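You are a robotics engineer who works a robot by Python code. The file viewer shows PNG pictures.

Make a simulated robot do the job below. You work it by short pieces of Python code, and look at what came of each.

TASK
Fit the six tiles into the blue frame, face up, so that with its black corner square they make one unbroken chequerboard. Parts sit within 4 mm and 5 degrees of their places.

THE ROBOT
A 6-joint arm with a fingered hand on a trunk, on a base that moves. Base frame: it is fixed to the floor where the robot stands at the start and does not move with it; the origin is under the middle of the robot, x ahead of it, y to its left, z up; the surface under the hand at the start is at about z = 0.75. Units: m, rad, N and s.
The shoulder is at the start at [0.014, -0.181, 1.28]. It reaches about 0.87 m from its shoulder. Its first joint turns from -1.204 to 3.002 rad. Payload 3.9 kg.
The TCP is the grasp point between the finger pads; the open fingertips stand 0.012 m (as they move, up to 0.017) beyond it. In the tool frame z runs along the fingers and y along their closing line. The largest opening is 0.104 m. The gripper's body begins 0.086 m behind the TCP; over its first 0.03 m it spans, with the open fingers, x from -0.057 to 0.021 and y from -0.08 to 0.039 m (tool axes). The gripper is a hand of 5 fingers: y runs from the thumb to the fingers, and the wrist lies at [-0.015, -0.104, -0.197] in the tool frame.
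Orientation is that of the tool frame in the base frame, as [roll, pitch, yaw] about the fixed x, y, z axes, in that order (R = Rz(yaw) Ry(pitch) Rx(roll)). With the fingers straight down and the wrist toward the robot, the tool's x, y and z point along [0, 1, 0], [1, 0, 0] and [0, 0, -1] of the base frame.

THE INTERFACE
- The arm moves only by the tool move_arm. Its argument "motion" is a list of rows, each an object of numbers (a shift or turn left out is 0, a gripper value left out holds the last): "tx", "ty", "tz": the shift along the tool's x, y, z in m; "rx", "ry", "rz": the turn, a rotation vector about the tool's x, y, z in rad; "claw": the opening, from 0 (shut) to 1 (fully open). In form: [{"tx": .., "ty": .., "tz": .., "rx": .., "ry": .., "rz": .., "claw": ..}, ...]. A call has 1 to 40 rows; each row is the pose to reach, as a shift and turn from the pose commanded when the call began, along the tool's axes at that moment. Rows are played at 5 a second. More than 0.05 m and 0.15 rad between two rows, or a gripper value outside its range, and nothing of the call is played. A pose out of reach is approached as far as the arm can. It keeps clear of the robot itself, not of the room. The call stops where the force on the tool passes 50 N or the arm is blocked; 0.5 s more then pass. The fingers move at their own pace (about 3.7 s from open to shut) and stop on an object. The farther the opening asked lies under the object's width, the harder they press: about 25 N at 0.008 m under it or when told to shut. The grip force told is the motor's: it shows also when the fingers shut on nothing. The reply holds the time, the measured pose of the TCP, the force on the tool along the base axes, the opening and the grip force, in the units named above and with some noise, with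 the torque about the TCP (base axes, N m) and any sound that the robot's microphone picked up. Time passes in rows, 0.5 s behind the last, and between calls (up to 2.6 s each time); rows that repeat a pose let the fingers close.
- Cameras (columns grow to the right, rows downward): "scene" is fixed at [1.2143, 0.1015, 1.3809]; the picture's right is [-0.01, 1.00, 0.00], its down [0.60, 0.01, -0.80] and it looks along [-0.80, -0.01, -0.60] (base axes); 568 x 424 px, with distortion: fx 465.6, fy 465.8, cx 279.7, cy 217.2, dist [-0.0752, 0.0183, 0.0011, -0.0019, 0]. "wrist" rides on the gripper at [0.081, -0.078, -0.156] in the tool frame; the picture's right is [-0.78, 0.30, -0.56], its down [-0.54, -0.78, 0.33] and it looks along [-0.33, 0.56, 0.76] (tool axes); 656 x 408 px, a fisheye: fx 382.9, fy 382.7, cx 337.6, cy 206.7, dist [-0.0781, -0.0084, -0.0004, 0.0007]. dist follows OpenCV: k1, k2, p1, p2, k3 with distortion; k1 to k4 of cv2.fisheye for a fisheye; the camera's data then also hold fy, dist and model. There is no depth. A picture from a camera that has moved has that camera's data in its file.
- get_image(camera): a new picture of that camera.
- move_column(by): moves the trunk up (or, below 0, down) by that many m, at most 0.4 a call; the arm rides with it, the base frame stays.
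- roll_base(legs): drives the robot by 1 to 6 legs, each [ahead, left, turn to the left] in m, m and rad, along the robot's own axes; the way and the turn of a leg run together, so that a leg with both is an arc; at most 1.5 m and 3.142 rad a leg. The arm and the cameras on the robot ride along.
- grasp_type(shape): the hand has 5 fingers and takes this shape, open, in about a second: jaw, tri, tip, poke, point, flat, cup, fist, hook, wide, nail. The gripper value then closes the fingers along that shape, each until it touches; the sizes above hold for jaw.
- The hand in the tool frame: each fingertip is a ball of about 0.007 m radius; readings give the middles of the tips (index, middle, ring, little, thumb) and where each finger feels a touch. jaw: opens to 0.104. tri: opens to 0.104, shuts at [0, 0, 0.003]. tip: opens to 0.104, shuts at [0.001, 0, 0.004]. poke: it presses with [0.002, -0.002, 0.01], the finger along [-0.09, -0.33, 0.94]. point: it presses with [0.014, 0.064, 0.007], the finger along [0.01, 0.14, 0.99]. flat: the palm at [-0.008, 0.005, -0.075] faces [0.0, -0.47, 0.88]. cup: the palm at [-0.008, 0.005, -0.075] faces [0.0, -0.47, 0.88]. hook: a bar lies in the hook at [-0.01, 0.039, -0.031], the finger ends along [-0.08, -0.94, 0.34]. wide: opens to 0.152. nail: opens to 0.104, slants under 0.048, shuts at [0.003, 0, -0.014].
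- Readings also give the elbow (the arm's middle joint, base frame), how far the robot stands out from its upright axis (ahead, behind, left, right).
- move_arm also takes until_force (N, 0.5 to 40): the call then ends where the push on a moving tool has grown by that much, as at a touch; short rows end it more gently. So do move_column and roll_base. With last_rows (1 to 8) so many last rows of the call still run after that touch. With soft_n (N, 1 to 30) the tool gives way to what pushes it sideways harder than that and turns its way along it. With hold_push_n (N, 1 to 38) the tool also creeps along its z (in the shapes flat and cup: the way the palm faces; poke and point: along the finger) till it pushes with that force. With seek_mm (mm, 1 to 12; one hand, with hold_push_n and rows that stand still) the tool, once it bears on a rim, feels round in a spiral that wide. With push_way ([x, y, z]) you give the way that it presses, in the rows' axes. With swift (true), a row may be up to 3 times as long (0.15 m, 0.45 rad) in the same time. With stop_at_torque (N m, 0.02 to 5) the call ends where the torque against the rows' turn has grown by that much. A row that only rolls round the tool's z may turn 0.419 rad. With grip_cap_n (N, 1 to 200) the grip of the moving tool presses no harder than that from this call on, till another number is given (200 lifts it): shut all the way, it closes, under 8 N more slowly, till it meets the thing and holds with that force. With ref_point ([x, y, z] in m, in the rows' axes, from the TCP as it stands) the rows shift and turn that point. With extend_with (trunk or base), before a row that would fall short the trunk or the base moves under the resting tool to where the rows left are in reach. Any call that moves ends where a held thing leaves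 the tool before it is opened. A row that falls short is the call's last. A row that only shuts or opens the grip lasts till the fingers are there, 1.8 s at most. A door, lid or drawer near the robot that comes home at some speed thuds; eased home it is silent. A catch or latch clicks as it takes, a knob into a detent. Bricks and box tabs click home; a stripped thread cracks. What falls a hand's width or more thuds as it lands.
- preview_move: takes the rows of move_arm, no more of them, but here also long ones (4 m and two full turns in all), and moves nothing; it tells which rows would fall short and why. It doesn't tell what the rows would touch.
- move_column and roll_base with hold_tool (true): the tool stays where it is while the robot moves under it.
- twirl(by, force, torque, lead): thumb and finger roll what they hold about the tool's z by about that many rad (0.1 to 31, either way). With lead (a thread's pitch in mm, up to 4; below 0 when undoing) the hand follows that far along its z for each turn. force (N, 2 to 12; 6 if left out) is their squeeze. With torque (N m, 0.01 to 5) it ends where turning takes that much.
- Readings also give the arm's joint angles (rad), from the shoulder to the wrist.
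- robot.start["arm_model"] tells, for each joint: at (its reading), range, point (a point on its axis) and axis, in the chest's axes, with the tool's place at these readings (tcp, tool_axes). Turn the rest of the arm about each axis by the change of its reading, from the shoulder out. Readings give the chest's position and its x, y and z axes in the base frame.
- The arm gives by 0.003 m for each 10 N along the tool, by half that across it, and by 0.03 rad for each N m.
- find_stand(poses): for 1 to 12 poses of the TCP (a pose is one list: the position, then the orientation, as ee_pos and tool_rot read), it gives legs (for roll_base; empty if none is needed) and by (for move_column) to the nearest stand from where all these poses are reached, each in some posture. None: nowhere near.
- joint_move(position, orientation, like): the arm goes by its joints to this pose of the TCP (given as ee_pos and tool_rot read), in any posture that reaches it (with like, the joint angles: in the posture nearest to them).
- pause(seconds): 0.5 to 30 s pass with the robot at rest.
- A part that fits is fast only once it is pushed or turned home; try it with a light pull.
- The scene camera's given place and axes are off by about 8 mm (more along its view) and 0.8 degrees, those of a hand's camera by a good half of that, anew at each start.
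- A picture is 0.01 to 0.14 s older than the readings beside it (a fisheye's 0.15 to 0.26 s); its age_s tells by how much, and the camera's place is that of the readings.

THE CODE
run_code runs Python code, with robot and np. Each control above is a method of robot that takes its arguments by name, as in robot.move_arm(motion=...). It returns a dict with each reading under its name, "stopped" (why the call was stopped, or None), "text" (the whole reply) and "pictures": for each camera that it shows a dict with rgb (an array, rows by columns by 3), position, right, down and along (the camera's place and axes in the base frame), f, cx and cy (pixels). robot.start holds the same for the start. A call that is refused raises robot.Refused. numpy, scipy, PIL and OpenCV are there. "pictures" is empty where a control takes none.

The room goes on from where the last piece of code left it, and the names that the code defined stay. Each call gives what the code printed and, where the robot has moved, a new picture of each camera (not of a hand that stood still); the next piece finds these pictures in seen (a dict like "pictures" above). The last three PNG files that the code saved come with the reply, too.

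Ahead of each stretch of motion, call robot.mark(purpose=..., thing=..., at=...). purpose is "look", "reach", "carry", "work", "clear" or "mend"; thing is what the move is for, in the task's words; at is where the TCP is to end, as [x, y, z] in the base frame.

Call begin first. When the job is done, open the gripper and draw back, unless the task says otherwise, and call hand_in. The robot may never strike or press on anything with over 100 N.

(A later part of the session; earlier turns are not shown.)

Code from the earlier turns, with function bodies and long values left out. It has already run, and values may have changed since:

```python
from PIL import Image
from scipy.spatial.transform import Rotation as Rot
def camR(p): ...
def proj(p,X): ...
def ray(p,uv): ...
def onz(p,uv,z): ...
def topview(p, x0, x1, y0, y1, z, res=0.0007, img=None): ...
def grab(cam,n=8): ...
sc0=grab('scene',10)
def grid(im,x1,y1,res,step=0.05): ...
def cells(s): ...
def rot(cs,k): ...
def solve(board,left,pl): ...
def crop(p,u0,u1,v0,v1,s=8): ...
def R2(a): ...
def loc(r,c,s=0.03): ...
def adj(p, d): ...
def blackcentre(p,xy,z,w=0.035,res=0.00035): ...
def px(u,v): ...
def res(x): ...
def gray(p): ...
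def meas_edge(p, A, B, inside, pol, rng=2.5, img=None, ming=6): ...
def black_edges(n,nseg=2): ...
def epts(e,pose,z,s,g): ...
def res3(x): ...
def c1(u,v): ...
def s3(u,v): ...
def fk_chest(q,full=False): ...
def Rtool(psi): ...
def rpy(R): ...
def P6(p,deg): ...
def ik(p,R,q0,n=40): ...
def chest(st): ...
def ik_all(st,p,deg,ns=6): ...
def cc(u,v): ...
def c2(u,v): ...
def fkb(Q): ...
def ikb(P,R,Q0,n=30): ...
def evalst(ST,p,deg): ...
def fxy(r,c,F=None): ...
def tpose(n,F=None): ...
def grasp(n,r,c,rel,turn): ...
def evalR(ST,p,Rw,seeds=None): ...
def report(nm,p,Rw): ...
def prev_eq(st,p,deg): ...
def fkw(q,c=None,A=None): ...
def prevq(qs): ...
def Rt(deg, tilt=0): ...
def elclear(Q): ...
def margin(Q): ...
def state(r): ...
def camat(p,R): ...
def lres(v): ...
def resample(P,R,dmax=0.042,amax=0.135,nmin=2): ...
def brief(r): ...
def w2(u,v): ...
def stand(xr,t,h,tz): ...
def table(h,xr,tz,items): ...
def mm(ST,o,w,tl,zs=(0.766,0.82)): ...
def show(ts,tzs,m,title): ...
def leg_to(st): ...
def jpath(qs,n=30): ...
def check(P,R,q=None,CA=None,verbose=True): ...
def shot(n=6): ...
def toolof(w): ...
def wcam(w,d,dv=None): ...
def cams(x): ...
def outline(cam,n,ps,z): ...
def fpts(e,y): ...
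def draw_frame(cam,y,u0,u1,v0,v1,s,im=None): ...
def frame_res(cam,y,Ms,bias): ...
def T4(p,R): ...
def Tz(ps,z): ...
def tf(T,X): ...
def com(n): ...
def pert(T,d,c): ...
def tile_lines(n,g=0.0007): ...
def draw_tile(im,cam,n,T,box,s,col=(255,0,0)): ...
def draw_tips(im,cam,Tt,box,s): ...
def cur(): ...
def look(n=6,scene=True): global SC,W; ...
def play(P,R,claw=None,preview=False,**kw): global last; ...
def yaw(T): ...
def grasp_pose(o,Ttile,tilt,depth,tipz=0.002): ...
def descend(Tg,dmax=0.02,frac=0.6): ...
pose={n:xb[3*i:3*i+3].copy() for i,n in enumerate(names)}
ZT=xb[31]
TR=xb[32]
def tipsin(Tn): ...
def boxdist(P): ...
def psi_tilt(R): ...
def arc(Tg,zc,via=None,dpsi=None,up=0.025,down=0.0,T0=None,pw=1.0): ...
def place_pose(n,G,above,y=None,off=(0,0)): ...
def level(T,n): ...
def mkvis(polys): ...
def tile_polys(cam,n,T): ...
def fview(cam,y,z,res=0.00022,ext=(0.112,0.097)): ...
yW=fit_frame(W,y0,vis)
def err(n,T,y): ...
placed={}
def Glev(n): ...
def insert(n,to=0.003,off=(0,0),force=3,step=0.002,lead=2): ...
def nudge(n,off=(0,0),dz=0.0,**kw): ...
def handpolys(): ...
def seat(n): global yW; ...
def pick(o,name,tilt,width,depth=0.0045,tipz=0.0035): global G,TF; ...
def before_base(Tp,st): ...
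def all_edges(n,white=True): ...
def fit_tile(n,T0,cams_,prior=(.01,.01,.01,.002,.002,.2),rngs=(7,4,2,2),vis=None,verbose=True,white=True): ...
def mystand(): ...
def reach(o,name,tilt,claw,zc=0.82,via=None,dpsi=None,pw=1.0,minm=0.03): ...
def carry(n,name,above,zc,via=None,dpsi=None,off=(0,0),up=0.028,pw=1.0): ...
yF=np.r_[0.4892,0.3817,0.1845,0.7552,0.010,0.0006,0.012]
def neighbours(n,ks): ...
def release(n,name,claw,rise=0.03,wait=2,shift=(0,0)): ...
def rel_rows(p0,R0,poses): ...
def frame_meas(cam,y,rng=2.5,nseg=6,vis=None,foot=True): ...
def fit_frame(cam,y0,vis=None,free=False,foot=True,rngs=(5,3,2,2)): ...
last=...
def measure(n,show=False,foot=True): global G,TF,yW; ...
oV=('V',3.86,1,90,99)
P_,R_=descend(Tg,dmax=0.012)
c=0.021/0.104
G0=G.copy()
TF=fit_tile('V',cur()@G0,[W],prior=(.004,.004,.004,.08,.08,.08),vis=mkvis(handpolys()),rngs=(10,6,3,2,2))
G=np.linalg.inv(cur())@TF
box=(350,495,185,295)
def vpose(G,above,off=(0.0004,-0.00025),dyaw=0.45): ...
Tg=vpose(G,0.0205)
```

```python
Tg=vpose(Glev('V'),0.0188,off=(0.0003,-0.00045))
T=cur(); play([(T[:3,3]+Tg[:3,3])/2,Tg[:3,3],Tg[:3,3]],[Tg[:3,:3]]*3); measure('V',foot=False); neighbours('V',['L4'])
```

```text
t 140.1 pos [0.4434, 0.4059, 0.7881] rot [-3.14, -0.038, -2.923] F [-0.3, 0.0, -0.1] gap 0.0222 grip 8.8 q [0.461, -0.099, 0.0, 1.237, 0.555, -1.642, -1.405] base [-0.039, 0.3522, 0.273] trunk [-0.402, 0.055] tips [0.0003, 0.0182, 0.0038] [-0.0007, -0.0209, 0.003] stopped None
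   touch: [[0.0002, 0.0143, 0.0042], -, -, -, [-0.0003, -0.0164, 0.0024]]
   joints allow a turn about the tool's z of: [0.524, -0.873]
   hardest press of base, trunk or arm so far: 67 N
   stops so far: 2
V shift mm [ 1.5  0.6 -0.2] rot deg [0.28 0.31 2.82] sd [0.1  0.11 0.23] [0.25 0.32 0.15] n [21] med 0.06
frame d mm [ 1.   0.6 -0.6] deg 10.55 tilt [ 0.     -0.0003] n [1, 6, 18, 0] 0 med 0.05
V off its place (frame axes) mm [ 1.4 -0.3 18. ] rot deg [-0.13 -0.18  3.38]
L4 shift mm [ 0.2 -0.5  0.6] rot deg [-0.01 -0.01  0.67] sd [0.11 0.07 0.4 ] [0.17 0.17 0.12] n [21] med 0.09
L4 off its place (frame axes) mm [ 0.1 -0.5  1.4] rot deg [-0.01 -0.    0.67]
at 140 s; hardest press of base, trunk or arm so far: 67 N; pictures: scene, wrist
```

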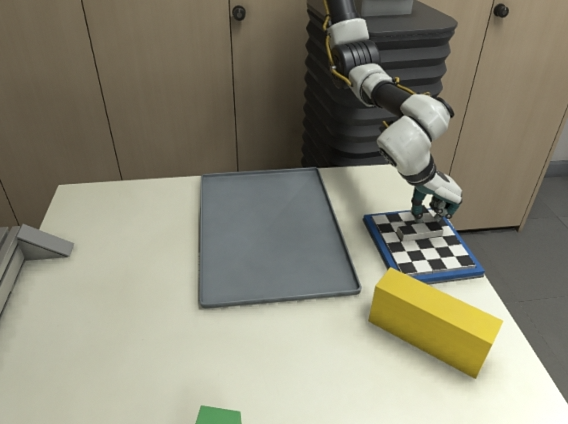

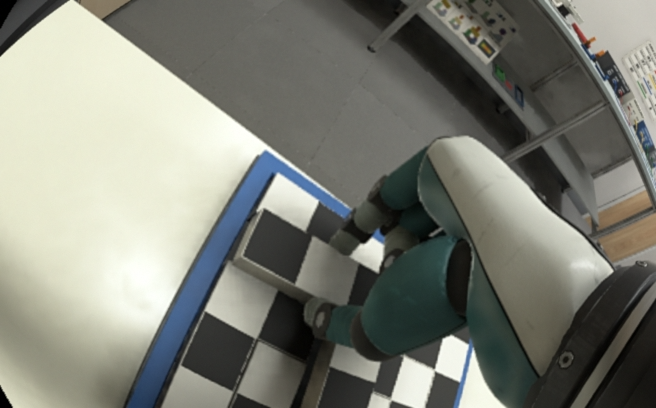

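```python
measure('V',foot=False)
Tg=vpose(Glev('V'),0.0187,off=(0.0003,-0.00035))
T=cur(); play([(T[:3,3]+Tg[:3,3])/2,Tg[:3,3],Tg[:3,3]],[Tg[:3,:3]]*3); measure('V',foot=False); neighbours('V',['L4'])
```

```text
V shift mm [ 0.  0. -0.] rot deg [0.03 0.06 0.03] sd [0.1  0.11 0.23] [0.25 0.32 0.15] n [21] med 0.06
frame d mm [ 1.   0.6 -0.6] deg 10.54 tilt [ 0.     -0.0003] n [1, 6, 18, 0] 0 med 0.06
V off its place (frame axes) mm [ 1.5 -0.3 18. ] rot deg [-0.09 -0.14  3.42]
t 141.0 pos [0.4429, 0.4047, 0.7891] rot [3.141, -0.039, -2.977] F [-0.9, -1.2, -0.7] gap 0.023 grip 8.6 q [0.438, -0.099, 0.0, 1.276, 0.553, -1.623, -1.354] base [-0.039, 0.3522, 0.273] trunk [-0.402, 0.055] tips [0.0003, 0.0182, 0.0038] [0.0, -0.0211, 0.0029] stopped None
   touch: [[0.0001, 0.0146, 0.0036], -, -, -, [-0.0001, -0.0157, 0.0023]]
   joints allow a turn about the tool's z of: [0.524, -0.873]
   hardest press of base, trunk or arm so far: 67 N
   stops so far: 2
V shift mm [-0.6 -0.1  0.2] rot deg [-0.26 -0.48 -1.02] sd [0.06 0.09 0.17] [0.24 0.3  0.14] n [22] med 0.05
frame d mm [ 1.4 -0.1  0. ] deg 10.65 tilt [0.0001 0.0001] n [1, 6, 16, 0] 0 med 0.08
V off its place (frame axes) mm [-0.9 -0.8 18.3] rot deg [-0.33 -0.54 -0.77]
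L4 shift mm [ 0.2 -0.6  0.6] rot deg [0.01 0.   0.68] sd [0.08 0.07 0.27] [0.17 0.17 0.13] n [22] med 0.06
L4 off its place (frame axes) mm [ 0.1 -0.6  1.4] rot deg [ 0.01 -0.    0.68]
at 141 s; hardest press of base, trunk or arm so far: 67 N; pictures: scene, wrist
```

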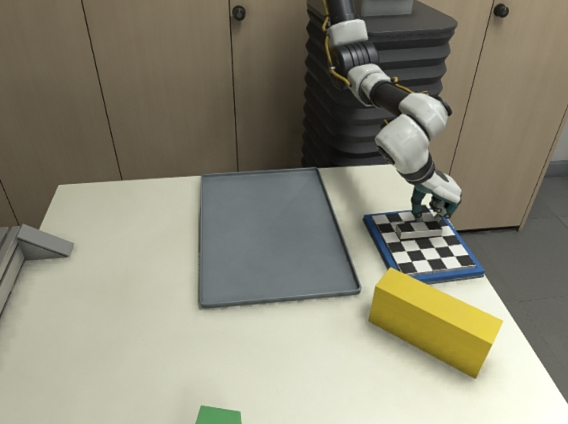

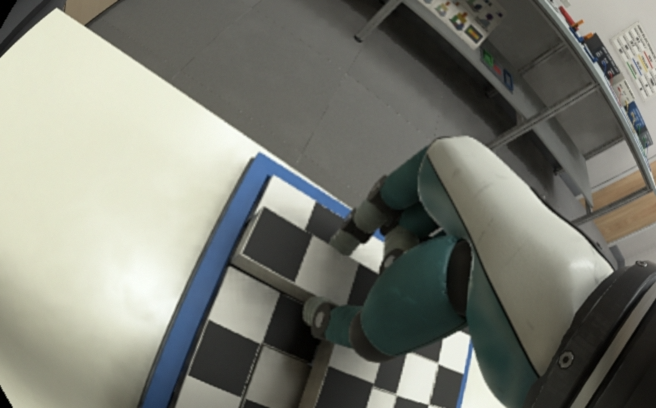

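```python
Tg=vpose(Glev('V'),0.0125,off=(0.0003,-0.00035),dyaw=0.4); T=cur(); z0=T[2,3]
zs=np.r_[z0,np.linspace(z0,Tg[2,3],5)[1:]]
play([np.r_[Tg[:2,3],z] for z in zs],[Tg[:3,:3]]*len(zs),until_force=2.5); print(last['torque'])
G1=G.copy(); measure('V',True,foot=False); neighbours('V',['L4'])
TF=fit_tile('V',cur()@G1,[W],prior=(.004,.004,.004,.08,.08,.08),vis=mkvis(handpolys()),rngs=(8,5,3,2,2)); err('V',TF,yW); tipsin(TF)
box=(375,475,190,270); Image.fromarray(crop(SC,*box,10)).save('c2.png')
```

```text
t 142.3 pos [0.4435, 0.4039, 0.784] rot [3.14, -0.039, -2.956] F [0.9, 0.0, 1.5] gap 0.0233 grip 8.8 q [0.45, -0.096, 0.0, 1.241, 0.559, -1.618, -1.382] base [-0.039, 0.3522, 0.273] trunk [-0.402, 0.055] tips [0.0003, 0.0182, 0.0038] [0.0, -0.0211, 0.0029] stopped None
   touch: [[-0.0003, 0.0146, 0.0049], -, -, -, [0.0006, -0.0159, 0.0026]]
   joints allow a turn about the tool's z of: [0.524, -0.698]
   hardest press of base, trunk or arm so far: 67 N
   stops so far: 2
[0.03, 0.0, 0.0]
V shift mm [-0.2 -0.1  0.2] rot deg [ 0.24 -1.07 -0.12] sd [0.07 0.11 0.19] [0.26 0.32 0.15] n [22] med 0.07
frame d mm [ 1.1 -0.8 -0.2] deg 10.6 tilt [0.0003 0.0001] n [1, 6, 17, 0] 0 med 0.06
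V off its place (frame axes) mm [ 0.5 -0.  14. ] rot deg [-0.22 -1.66  0.36]
L4 shift mm [ 0.2 -0.1  0.1] rot deg [-0.04  0.    0.67] sd [0.09 0.07 0.33] [0.17 0.17 0.14] n [21] med 0.07
L4 off its place (frame axes) mm [ 0.2 -0.2  0.9] rot deg [-0.04  0.01  0.67]
V shift mm [-0.2 -0.1  0.2] rot deg [ 0.25 -1.21 -0.16] sd [0.07 0.11 0.19] [0.27 0.35 0.16] n [22] med 0.07
V off its place (frame axes) mm [ 0.5 -0.  14. ] rot deg [-0.24 -1.79  0.31]
tips in tile frame [array([ 0.0191, -0.0335, -0.0041]), array([-0.0203, -0.0336, -0.0034])] tcp [ 0.0008 -0.0339 -0.0004]
at 142 s; hardest press of base, trunk or arm so far: 67 N; pictures: scene, wrist, c1.png, c2.png
```

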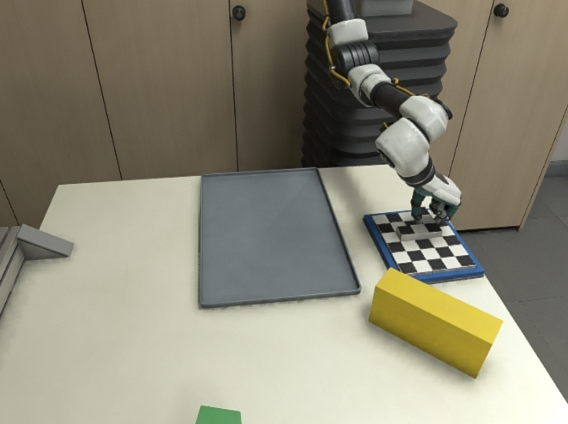

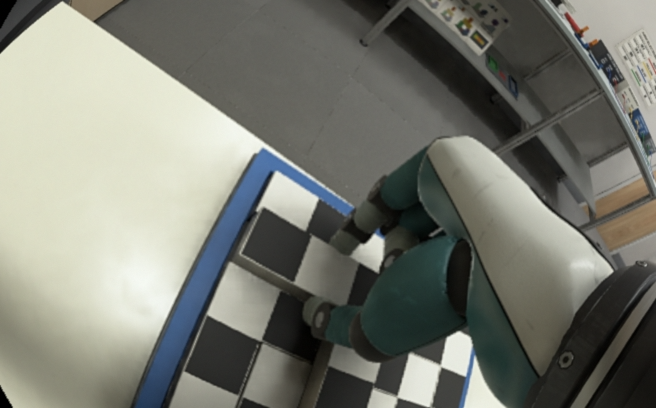

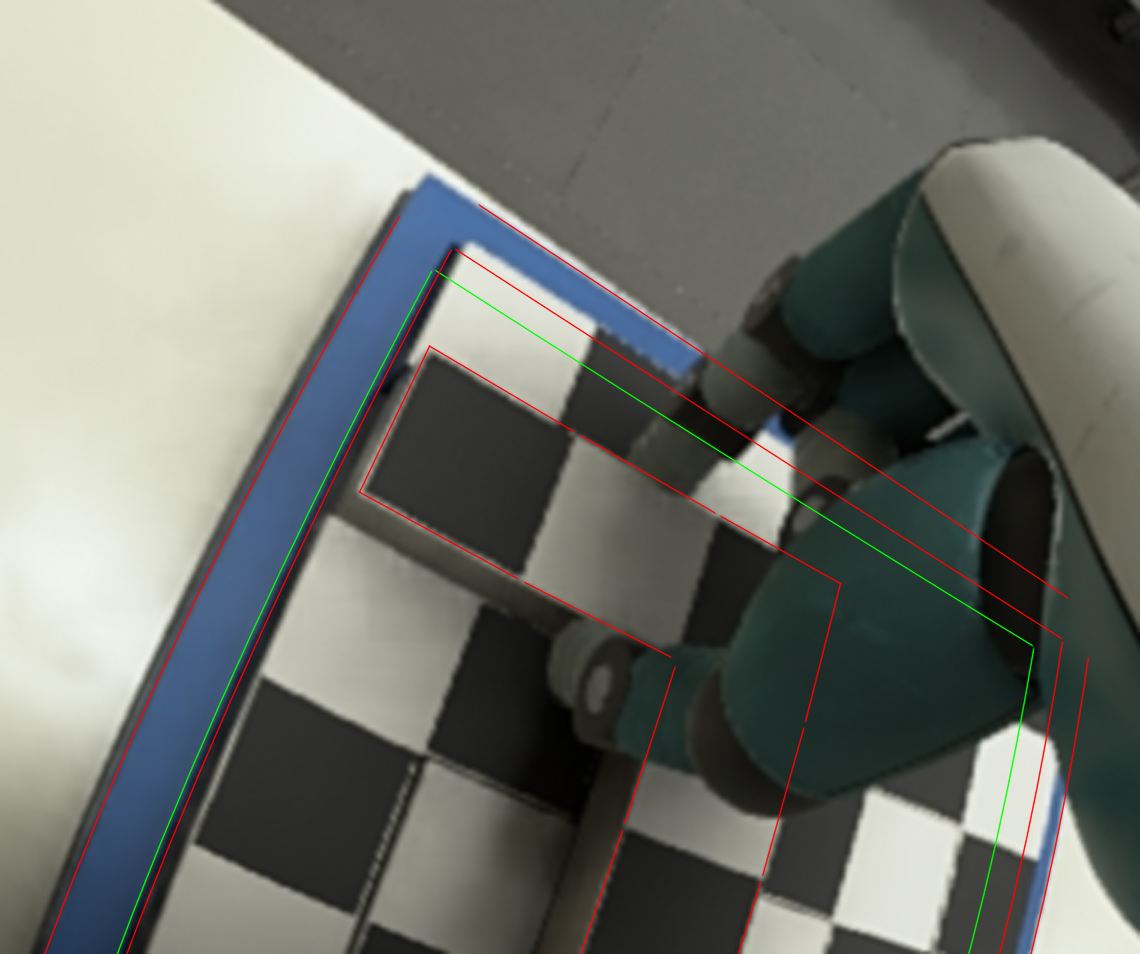

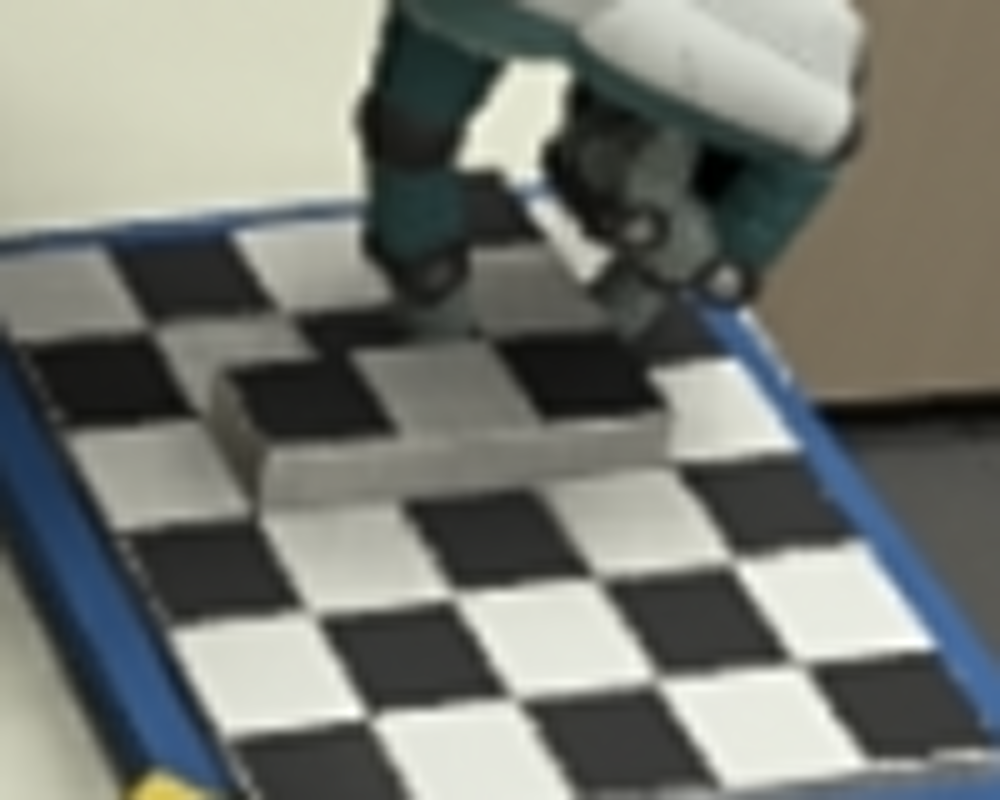

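```python
release('V','V-shaped tile',0.38,rise=0.025,wait=3)
```

```text
t 144.7 pos [0.4425, 0.4064, 0.809] rot [3.14, -0.039, -2.956] F [0.2, -0.4, 0.5] gap 0.0407 grip 0.1 q [0.443, -0.103, 0.0, 1.326, 0.555, -1.684, -1.339] base [-0.0391, 0.3522, 0.273] trunk [-0.402, 0.055] tips [0.0001, 0.0274, 0.0047] [0.0, -0.0279, 0.0041] stopped None
   joints allow a turn about the tool's z of: [0.524, -1.047]
   hardest press of base, trunk or arm so far: 67 N
   stops so far: 2
frame d mm [ 0.5 -0.2  0.9] deg 10.63 tilt [-0.0001  0.0004] n [4, 7, 17, 0] 0 med 0.05
V shift mm [0.2 0.3 0.3] rot deg [-0.22  0.1   0.53] sd [0.09 0.12 0.27] [0.25 0.39 0.14] n [25] med 0.07
V off its place (frame axes) mm [0.3 0.2 0.3] rot deg [-0.19  0.14  0.53]
F shift mm [-0.1 -1.3  2.8] rot deg [ 0.31 -0.54 -0.09] sd [1.   0.62 1.44] [0.57 0.57 0.83] n [7] med 0.09
F off its place (frame axes) mm [-0.3 -1.2  2.8] rot deg [ 0.21 -0.59 -0.09]
L4 shift mm [ 0.3 -0.6  1.5] rot deg [-0.36 -0.23  0.52] sd [0.1  0.08 0.42] [0.48 0.44 0.11] n [26] med 0.05
L4 off its place (frame axes) mm [ 0.1 -0.7  1.5] rot deg [-0.4  -0.16  0.52]
U shift mm [1.2 0.5 0.6] rot deg [ 0.17 -0.09  1.19] sd [0.35 0.23 0.92] [0.57 0.54 0.18] n [10] med 0.12
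U off its place (frame axes) mm [1.3 0.3 0.6] rot deg [ 0.15 -0.12  1.19]
P shift mm [ 0.6 -1.1  0.3] rot deg [-0.06 -0.08 -0.36] sd [1.39 0.78 1.49] [0.5  0.48 0.57] n [9] med 0.02
P off its place (frame axes) mm [ 0.4 -1.2  0.3] rot deg [-0.07 -0.07 -0.36]
L5 shift mm [ 0.  -0.5  1.8] rot deg [-0.18  0.09  0.2 ] sd [0.11 0.27 0.43] [0.39 0.43 0.26] n [21] med 0.07
L5 off its place (frame axes) mm [-0.1 -0.5  1.8] rot deg [-0.16  0.12  0.2 ]
at 145 s; hardest press of base, trunk or arm so far: 67 N; pictures: scene, wrist, c2.png
```

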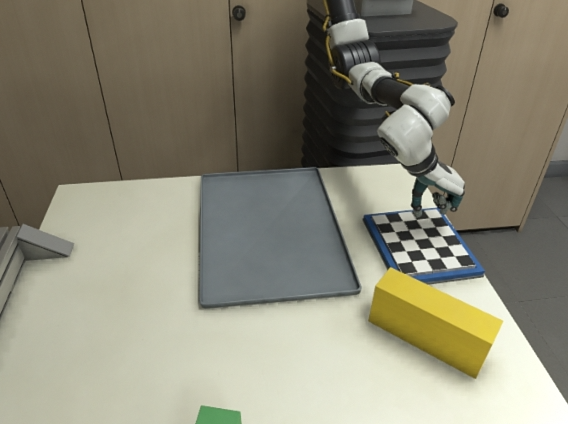

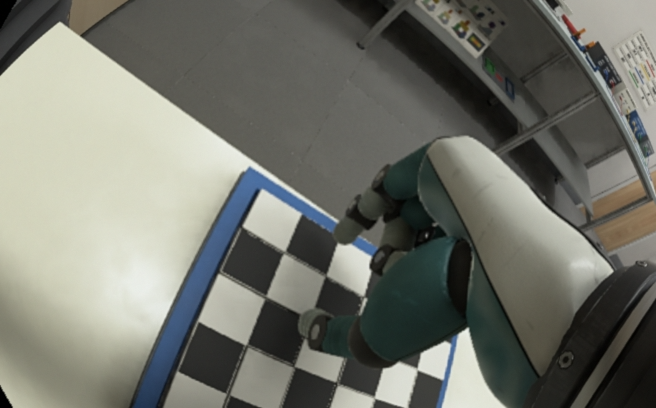

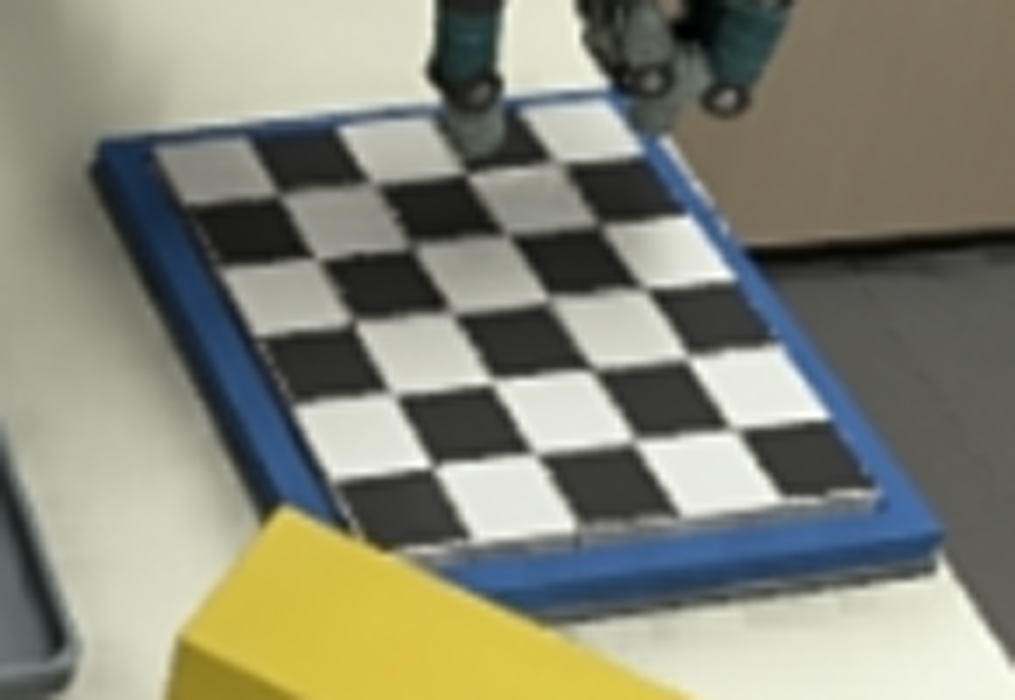

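```python
Tg=T4([0.46,0.25,0.94],Rt(45,0))
P_,R_=arc(Tg,0.895,up=0.015); m,_=check(P_,R_); r=play(P_,R_,preview=True)
if m.min()>0.03 and 'every row' in r['text']:
    robot.mark(purpose='clear',thing='chequerboard in the blue frame',at=Tg[:3,3].tolist())
    play(P_,R_,claw=1.0)
    look(); hp=handpolys(); polys=list(hp)
    for k,Tk in placed.items(): polys+=tile_polys(W,k,Tz(yF,yF[3])@Tk)
    yW=fit_frame(W,yF,mkvis(polys),foot=False)
    for k in placed: err(k,fit_tile(k,Tz(tpose(k,yW),yW[3]+0.017),[W],prior=(.003,.003,.002,.01,.01,.03),rngs=(4,2,2),vis=mkvis(hp),white=False,verbose=False),yW)
    yS=fit_frame(SC,yF,foot=False)
    for k in placed: err(k,fit_tile(k,Tz(tpose(k,yS),yS[3]+0.0165),[SC],prior=(.003,.003,.0002,.001,.001,.03),rngs=(2,2,2),white=False,verbose=False),yS)
    Image.fromarray(np.hstack([fview(W,yW,yW[3]+0.017,0.0004)[0],fview(SC,yS,yS[3]+0.0165,0.0004)[0]])).save('c1.png')
    Image.fromarray(np.clip(np.abs(SC['rgb']-sc0['rgb'])*2,0,255).astype(np.uint8)).resize((852,636)).save('c2.png')
```

```text
margins [12, 11, 11, 15, 22, 31, 38, 42, 44, 42] max dq 0.14 elbow z min 0.987 end q [ 0.16  0.29  0.    2.07  0.56 -1.58 -0.27]
10 rows: every row is in reach
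t 147.1 pos [0.4604, 0.2516, 0.9409] rot [-3.141, 0.004, 2.357] F [0.0, -0.4, -0.3] gap 0.1036 grip 0.0 q [0.175, 0.264, 0.0, 2.077, 0.532, -1.606, -0.281] base [-0.039, 0.3522, 0.273] trunk [-0.402, 0.055] tips [-0.0004, 0.0579, 0.0023] [-0.0001, -0.0587, 0.0017] stopped None
   joints allow a turn about the tool's z of: [0.873, -1.047]
   hardest press of base, trunk or arm so far: 67 N
   stops so far: 2
frame d mm [-1.  -0.1  0.8] deg 10.58 tilt [-0.0002 -0.0009] n [20, 20, 20, 20] 4 med 0.06
F off its place (frame axes) mm [ 0.8 -0.1  0. ] rot deg [ 0.34 -0.35  0.73]
L4 off its place (frame axes) mm [-0.7 -1.   7.1] rot deg [ 0.4  -0.47  2.11]
U off its place (frame axes) mm [ 1.7  0.3 -0.2] rot deg [-0.06 -0.29 -0.01]
P off its place (frame axes) mm [-1.5 -1.9  3. ] rot deg [ 0.46 -0.3   0.12]
L5 off its place (frame axes) mm [ 0.2 -0.5  2. ] rot deg [ 0.17 -0.43  0.49]
V off its place (frame axes) mm [-0.5 -0.2  4.7] rot deg [ 0.32 -0.87 -0.68]
frame d mm [-1.2  1.1 -0.1] deg 10.61 tilt [-0.      0.0003] n [9, 14, 14, 9] 8 med 0.11
F off its place (frame axes) mm [ 0.6 -0.7  0.5] rot deg [-0.    0.    0.46]
L4 off its place (frame axes) mm [ 1.6 -0.4  0.5] rot deg [0.   0.   1.27]
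U off its place (frame axes) mm [1.3 0.1 0.5] rot deg [-0.01  0.01  0.24]
P off its place (frame axes) mm [ 0.4 -1.3  0.5] rot deg [ 0.    0.   -0.29]
L5 off its place (frame axes) mm [1.1 0.1 0.5] rot deg [0.   0.01 0.42]
V off its place (frame axes) mm [0.7 0.6 0.5] rot deg [0.01 0.01 0.15]
at 147 s; hardest press of base, trunk or arm so far: 67 N; pictures: scene, wrist, c1.png, c2.png
```

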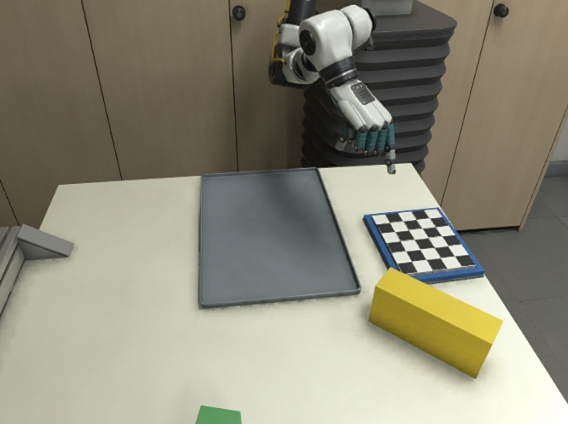

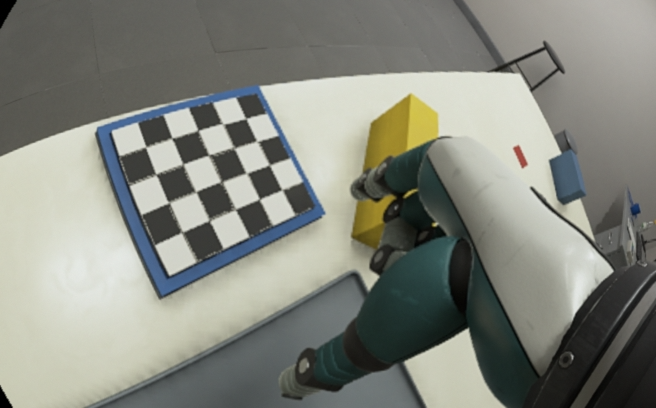

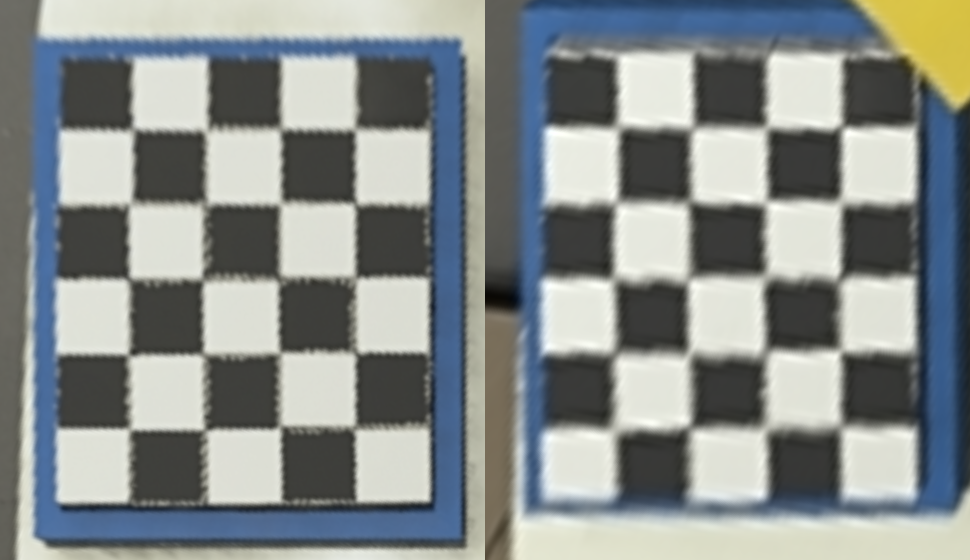

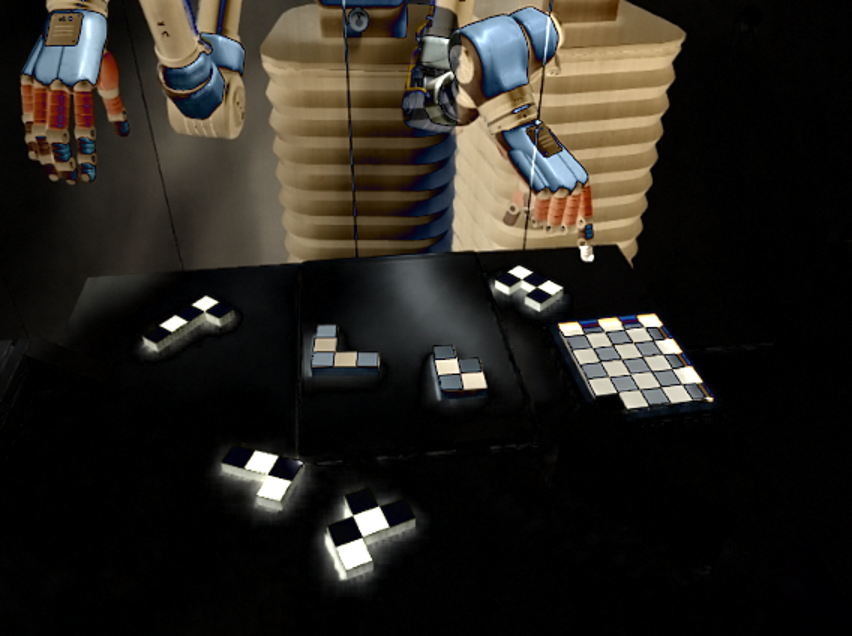

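```python
SCa=adj(SC,np.r_[(yW-yS)[[0,1,3]],0,0,0])
for k in placed: err(k,fit_tile(k,Tz(tpose(k,yW),yW[3]+0.017),[W,SCa],prior=(.005,.005,.008,.05,.05,.05),rngs=(3,2,2),vis=mkvis(hp),white=False,verbose=False),yW)
```

```text
F off its place (frame axes) mm [ 0.6 -0.3  0.4] rot deg [ 1.28 -0.77  0.6 ]
L4 off its place (frame axes) mm [ 1.5 -0.2  0.1] rot deg [ 1.37 -1.07 -0.76]
U off its place (frame axes) mm [1.4 0.3 0.1] rot deg [-2.06  0.28  0.11]
P off its place (frame axes) mm [ 0.5 -0.9  0.2] rot deg [ 0.28 -0.93 -0.16]
L5 off its place (frame axes) mm [0.9 0.3 0.2] rot deg [1.02 0.04 0.73]
V off its place (frame axes) mm [0.5 1.  0.1] rot deg [0.89 0.28 0.42]
at 147 s; hardest press of base, trunk or arm so far: 67 N; pictures: none, as the robot has not moved
```

Request:
hand_in()

```text
Handed in.
```

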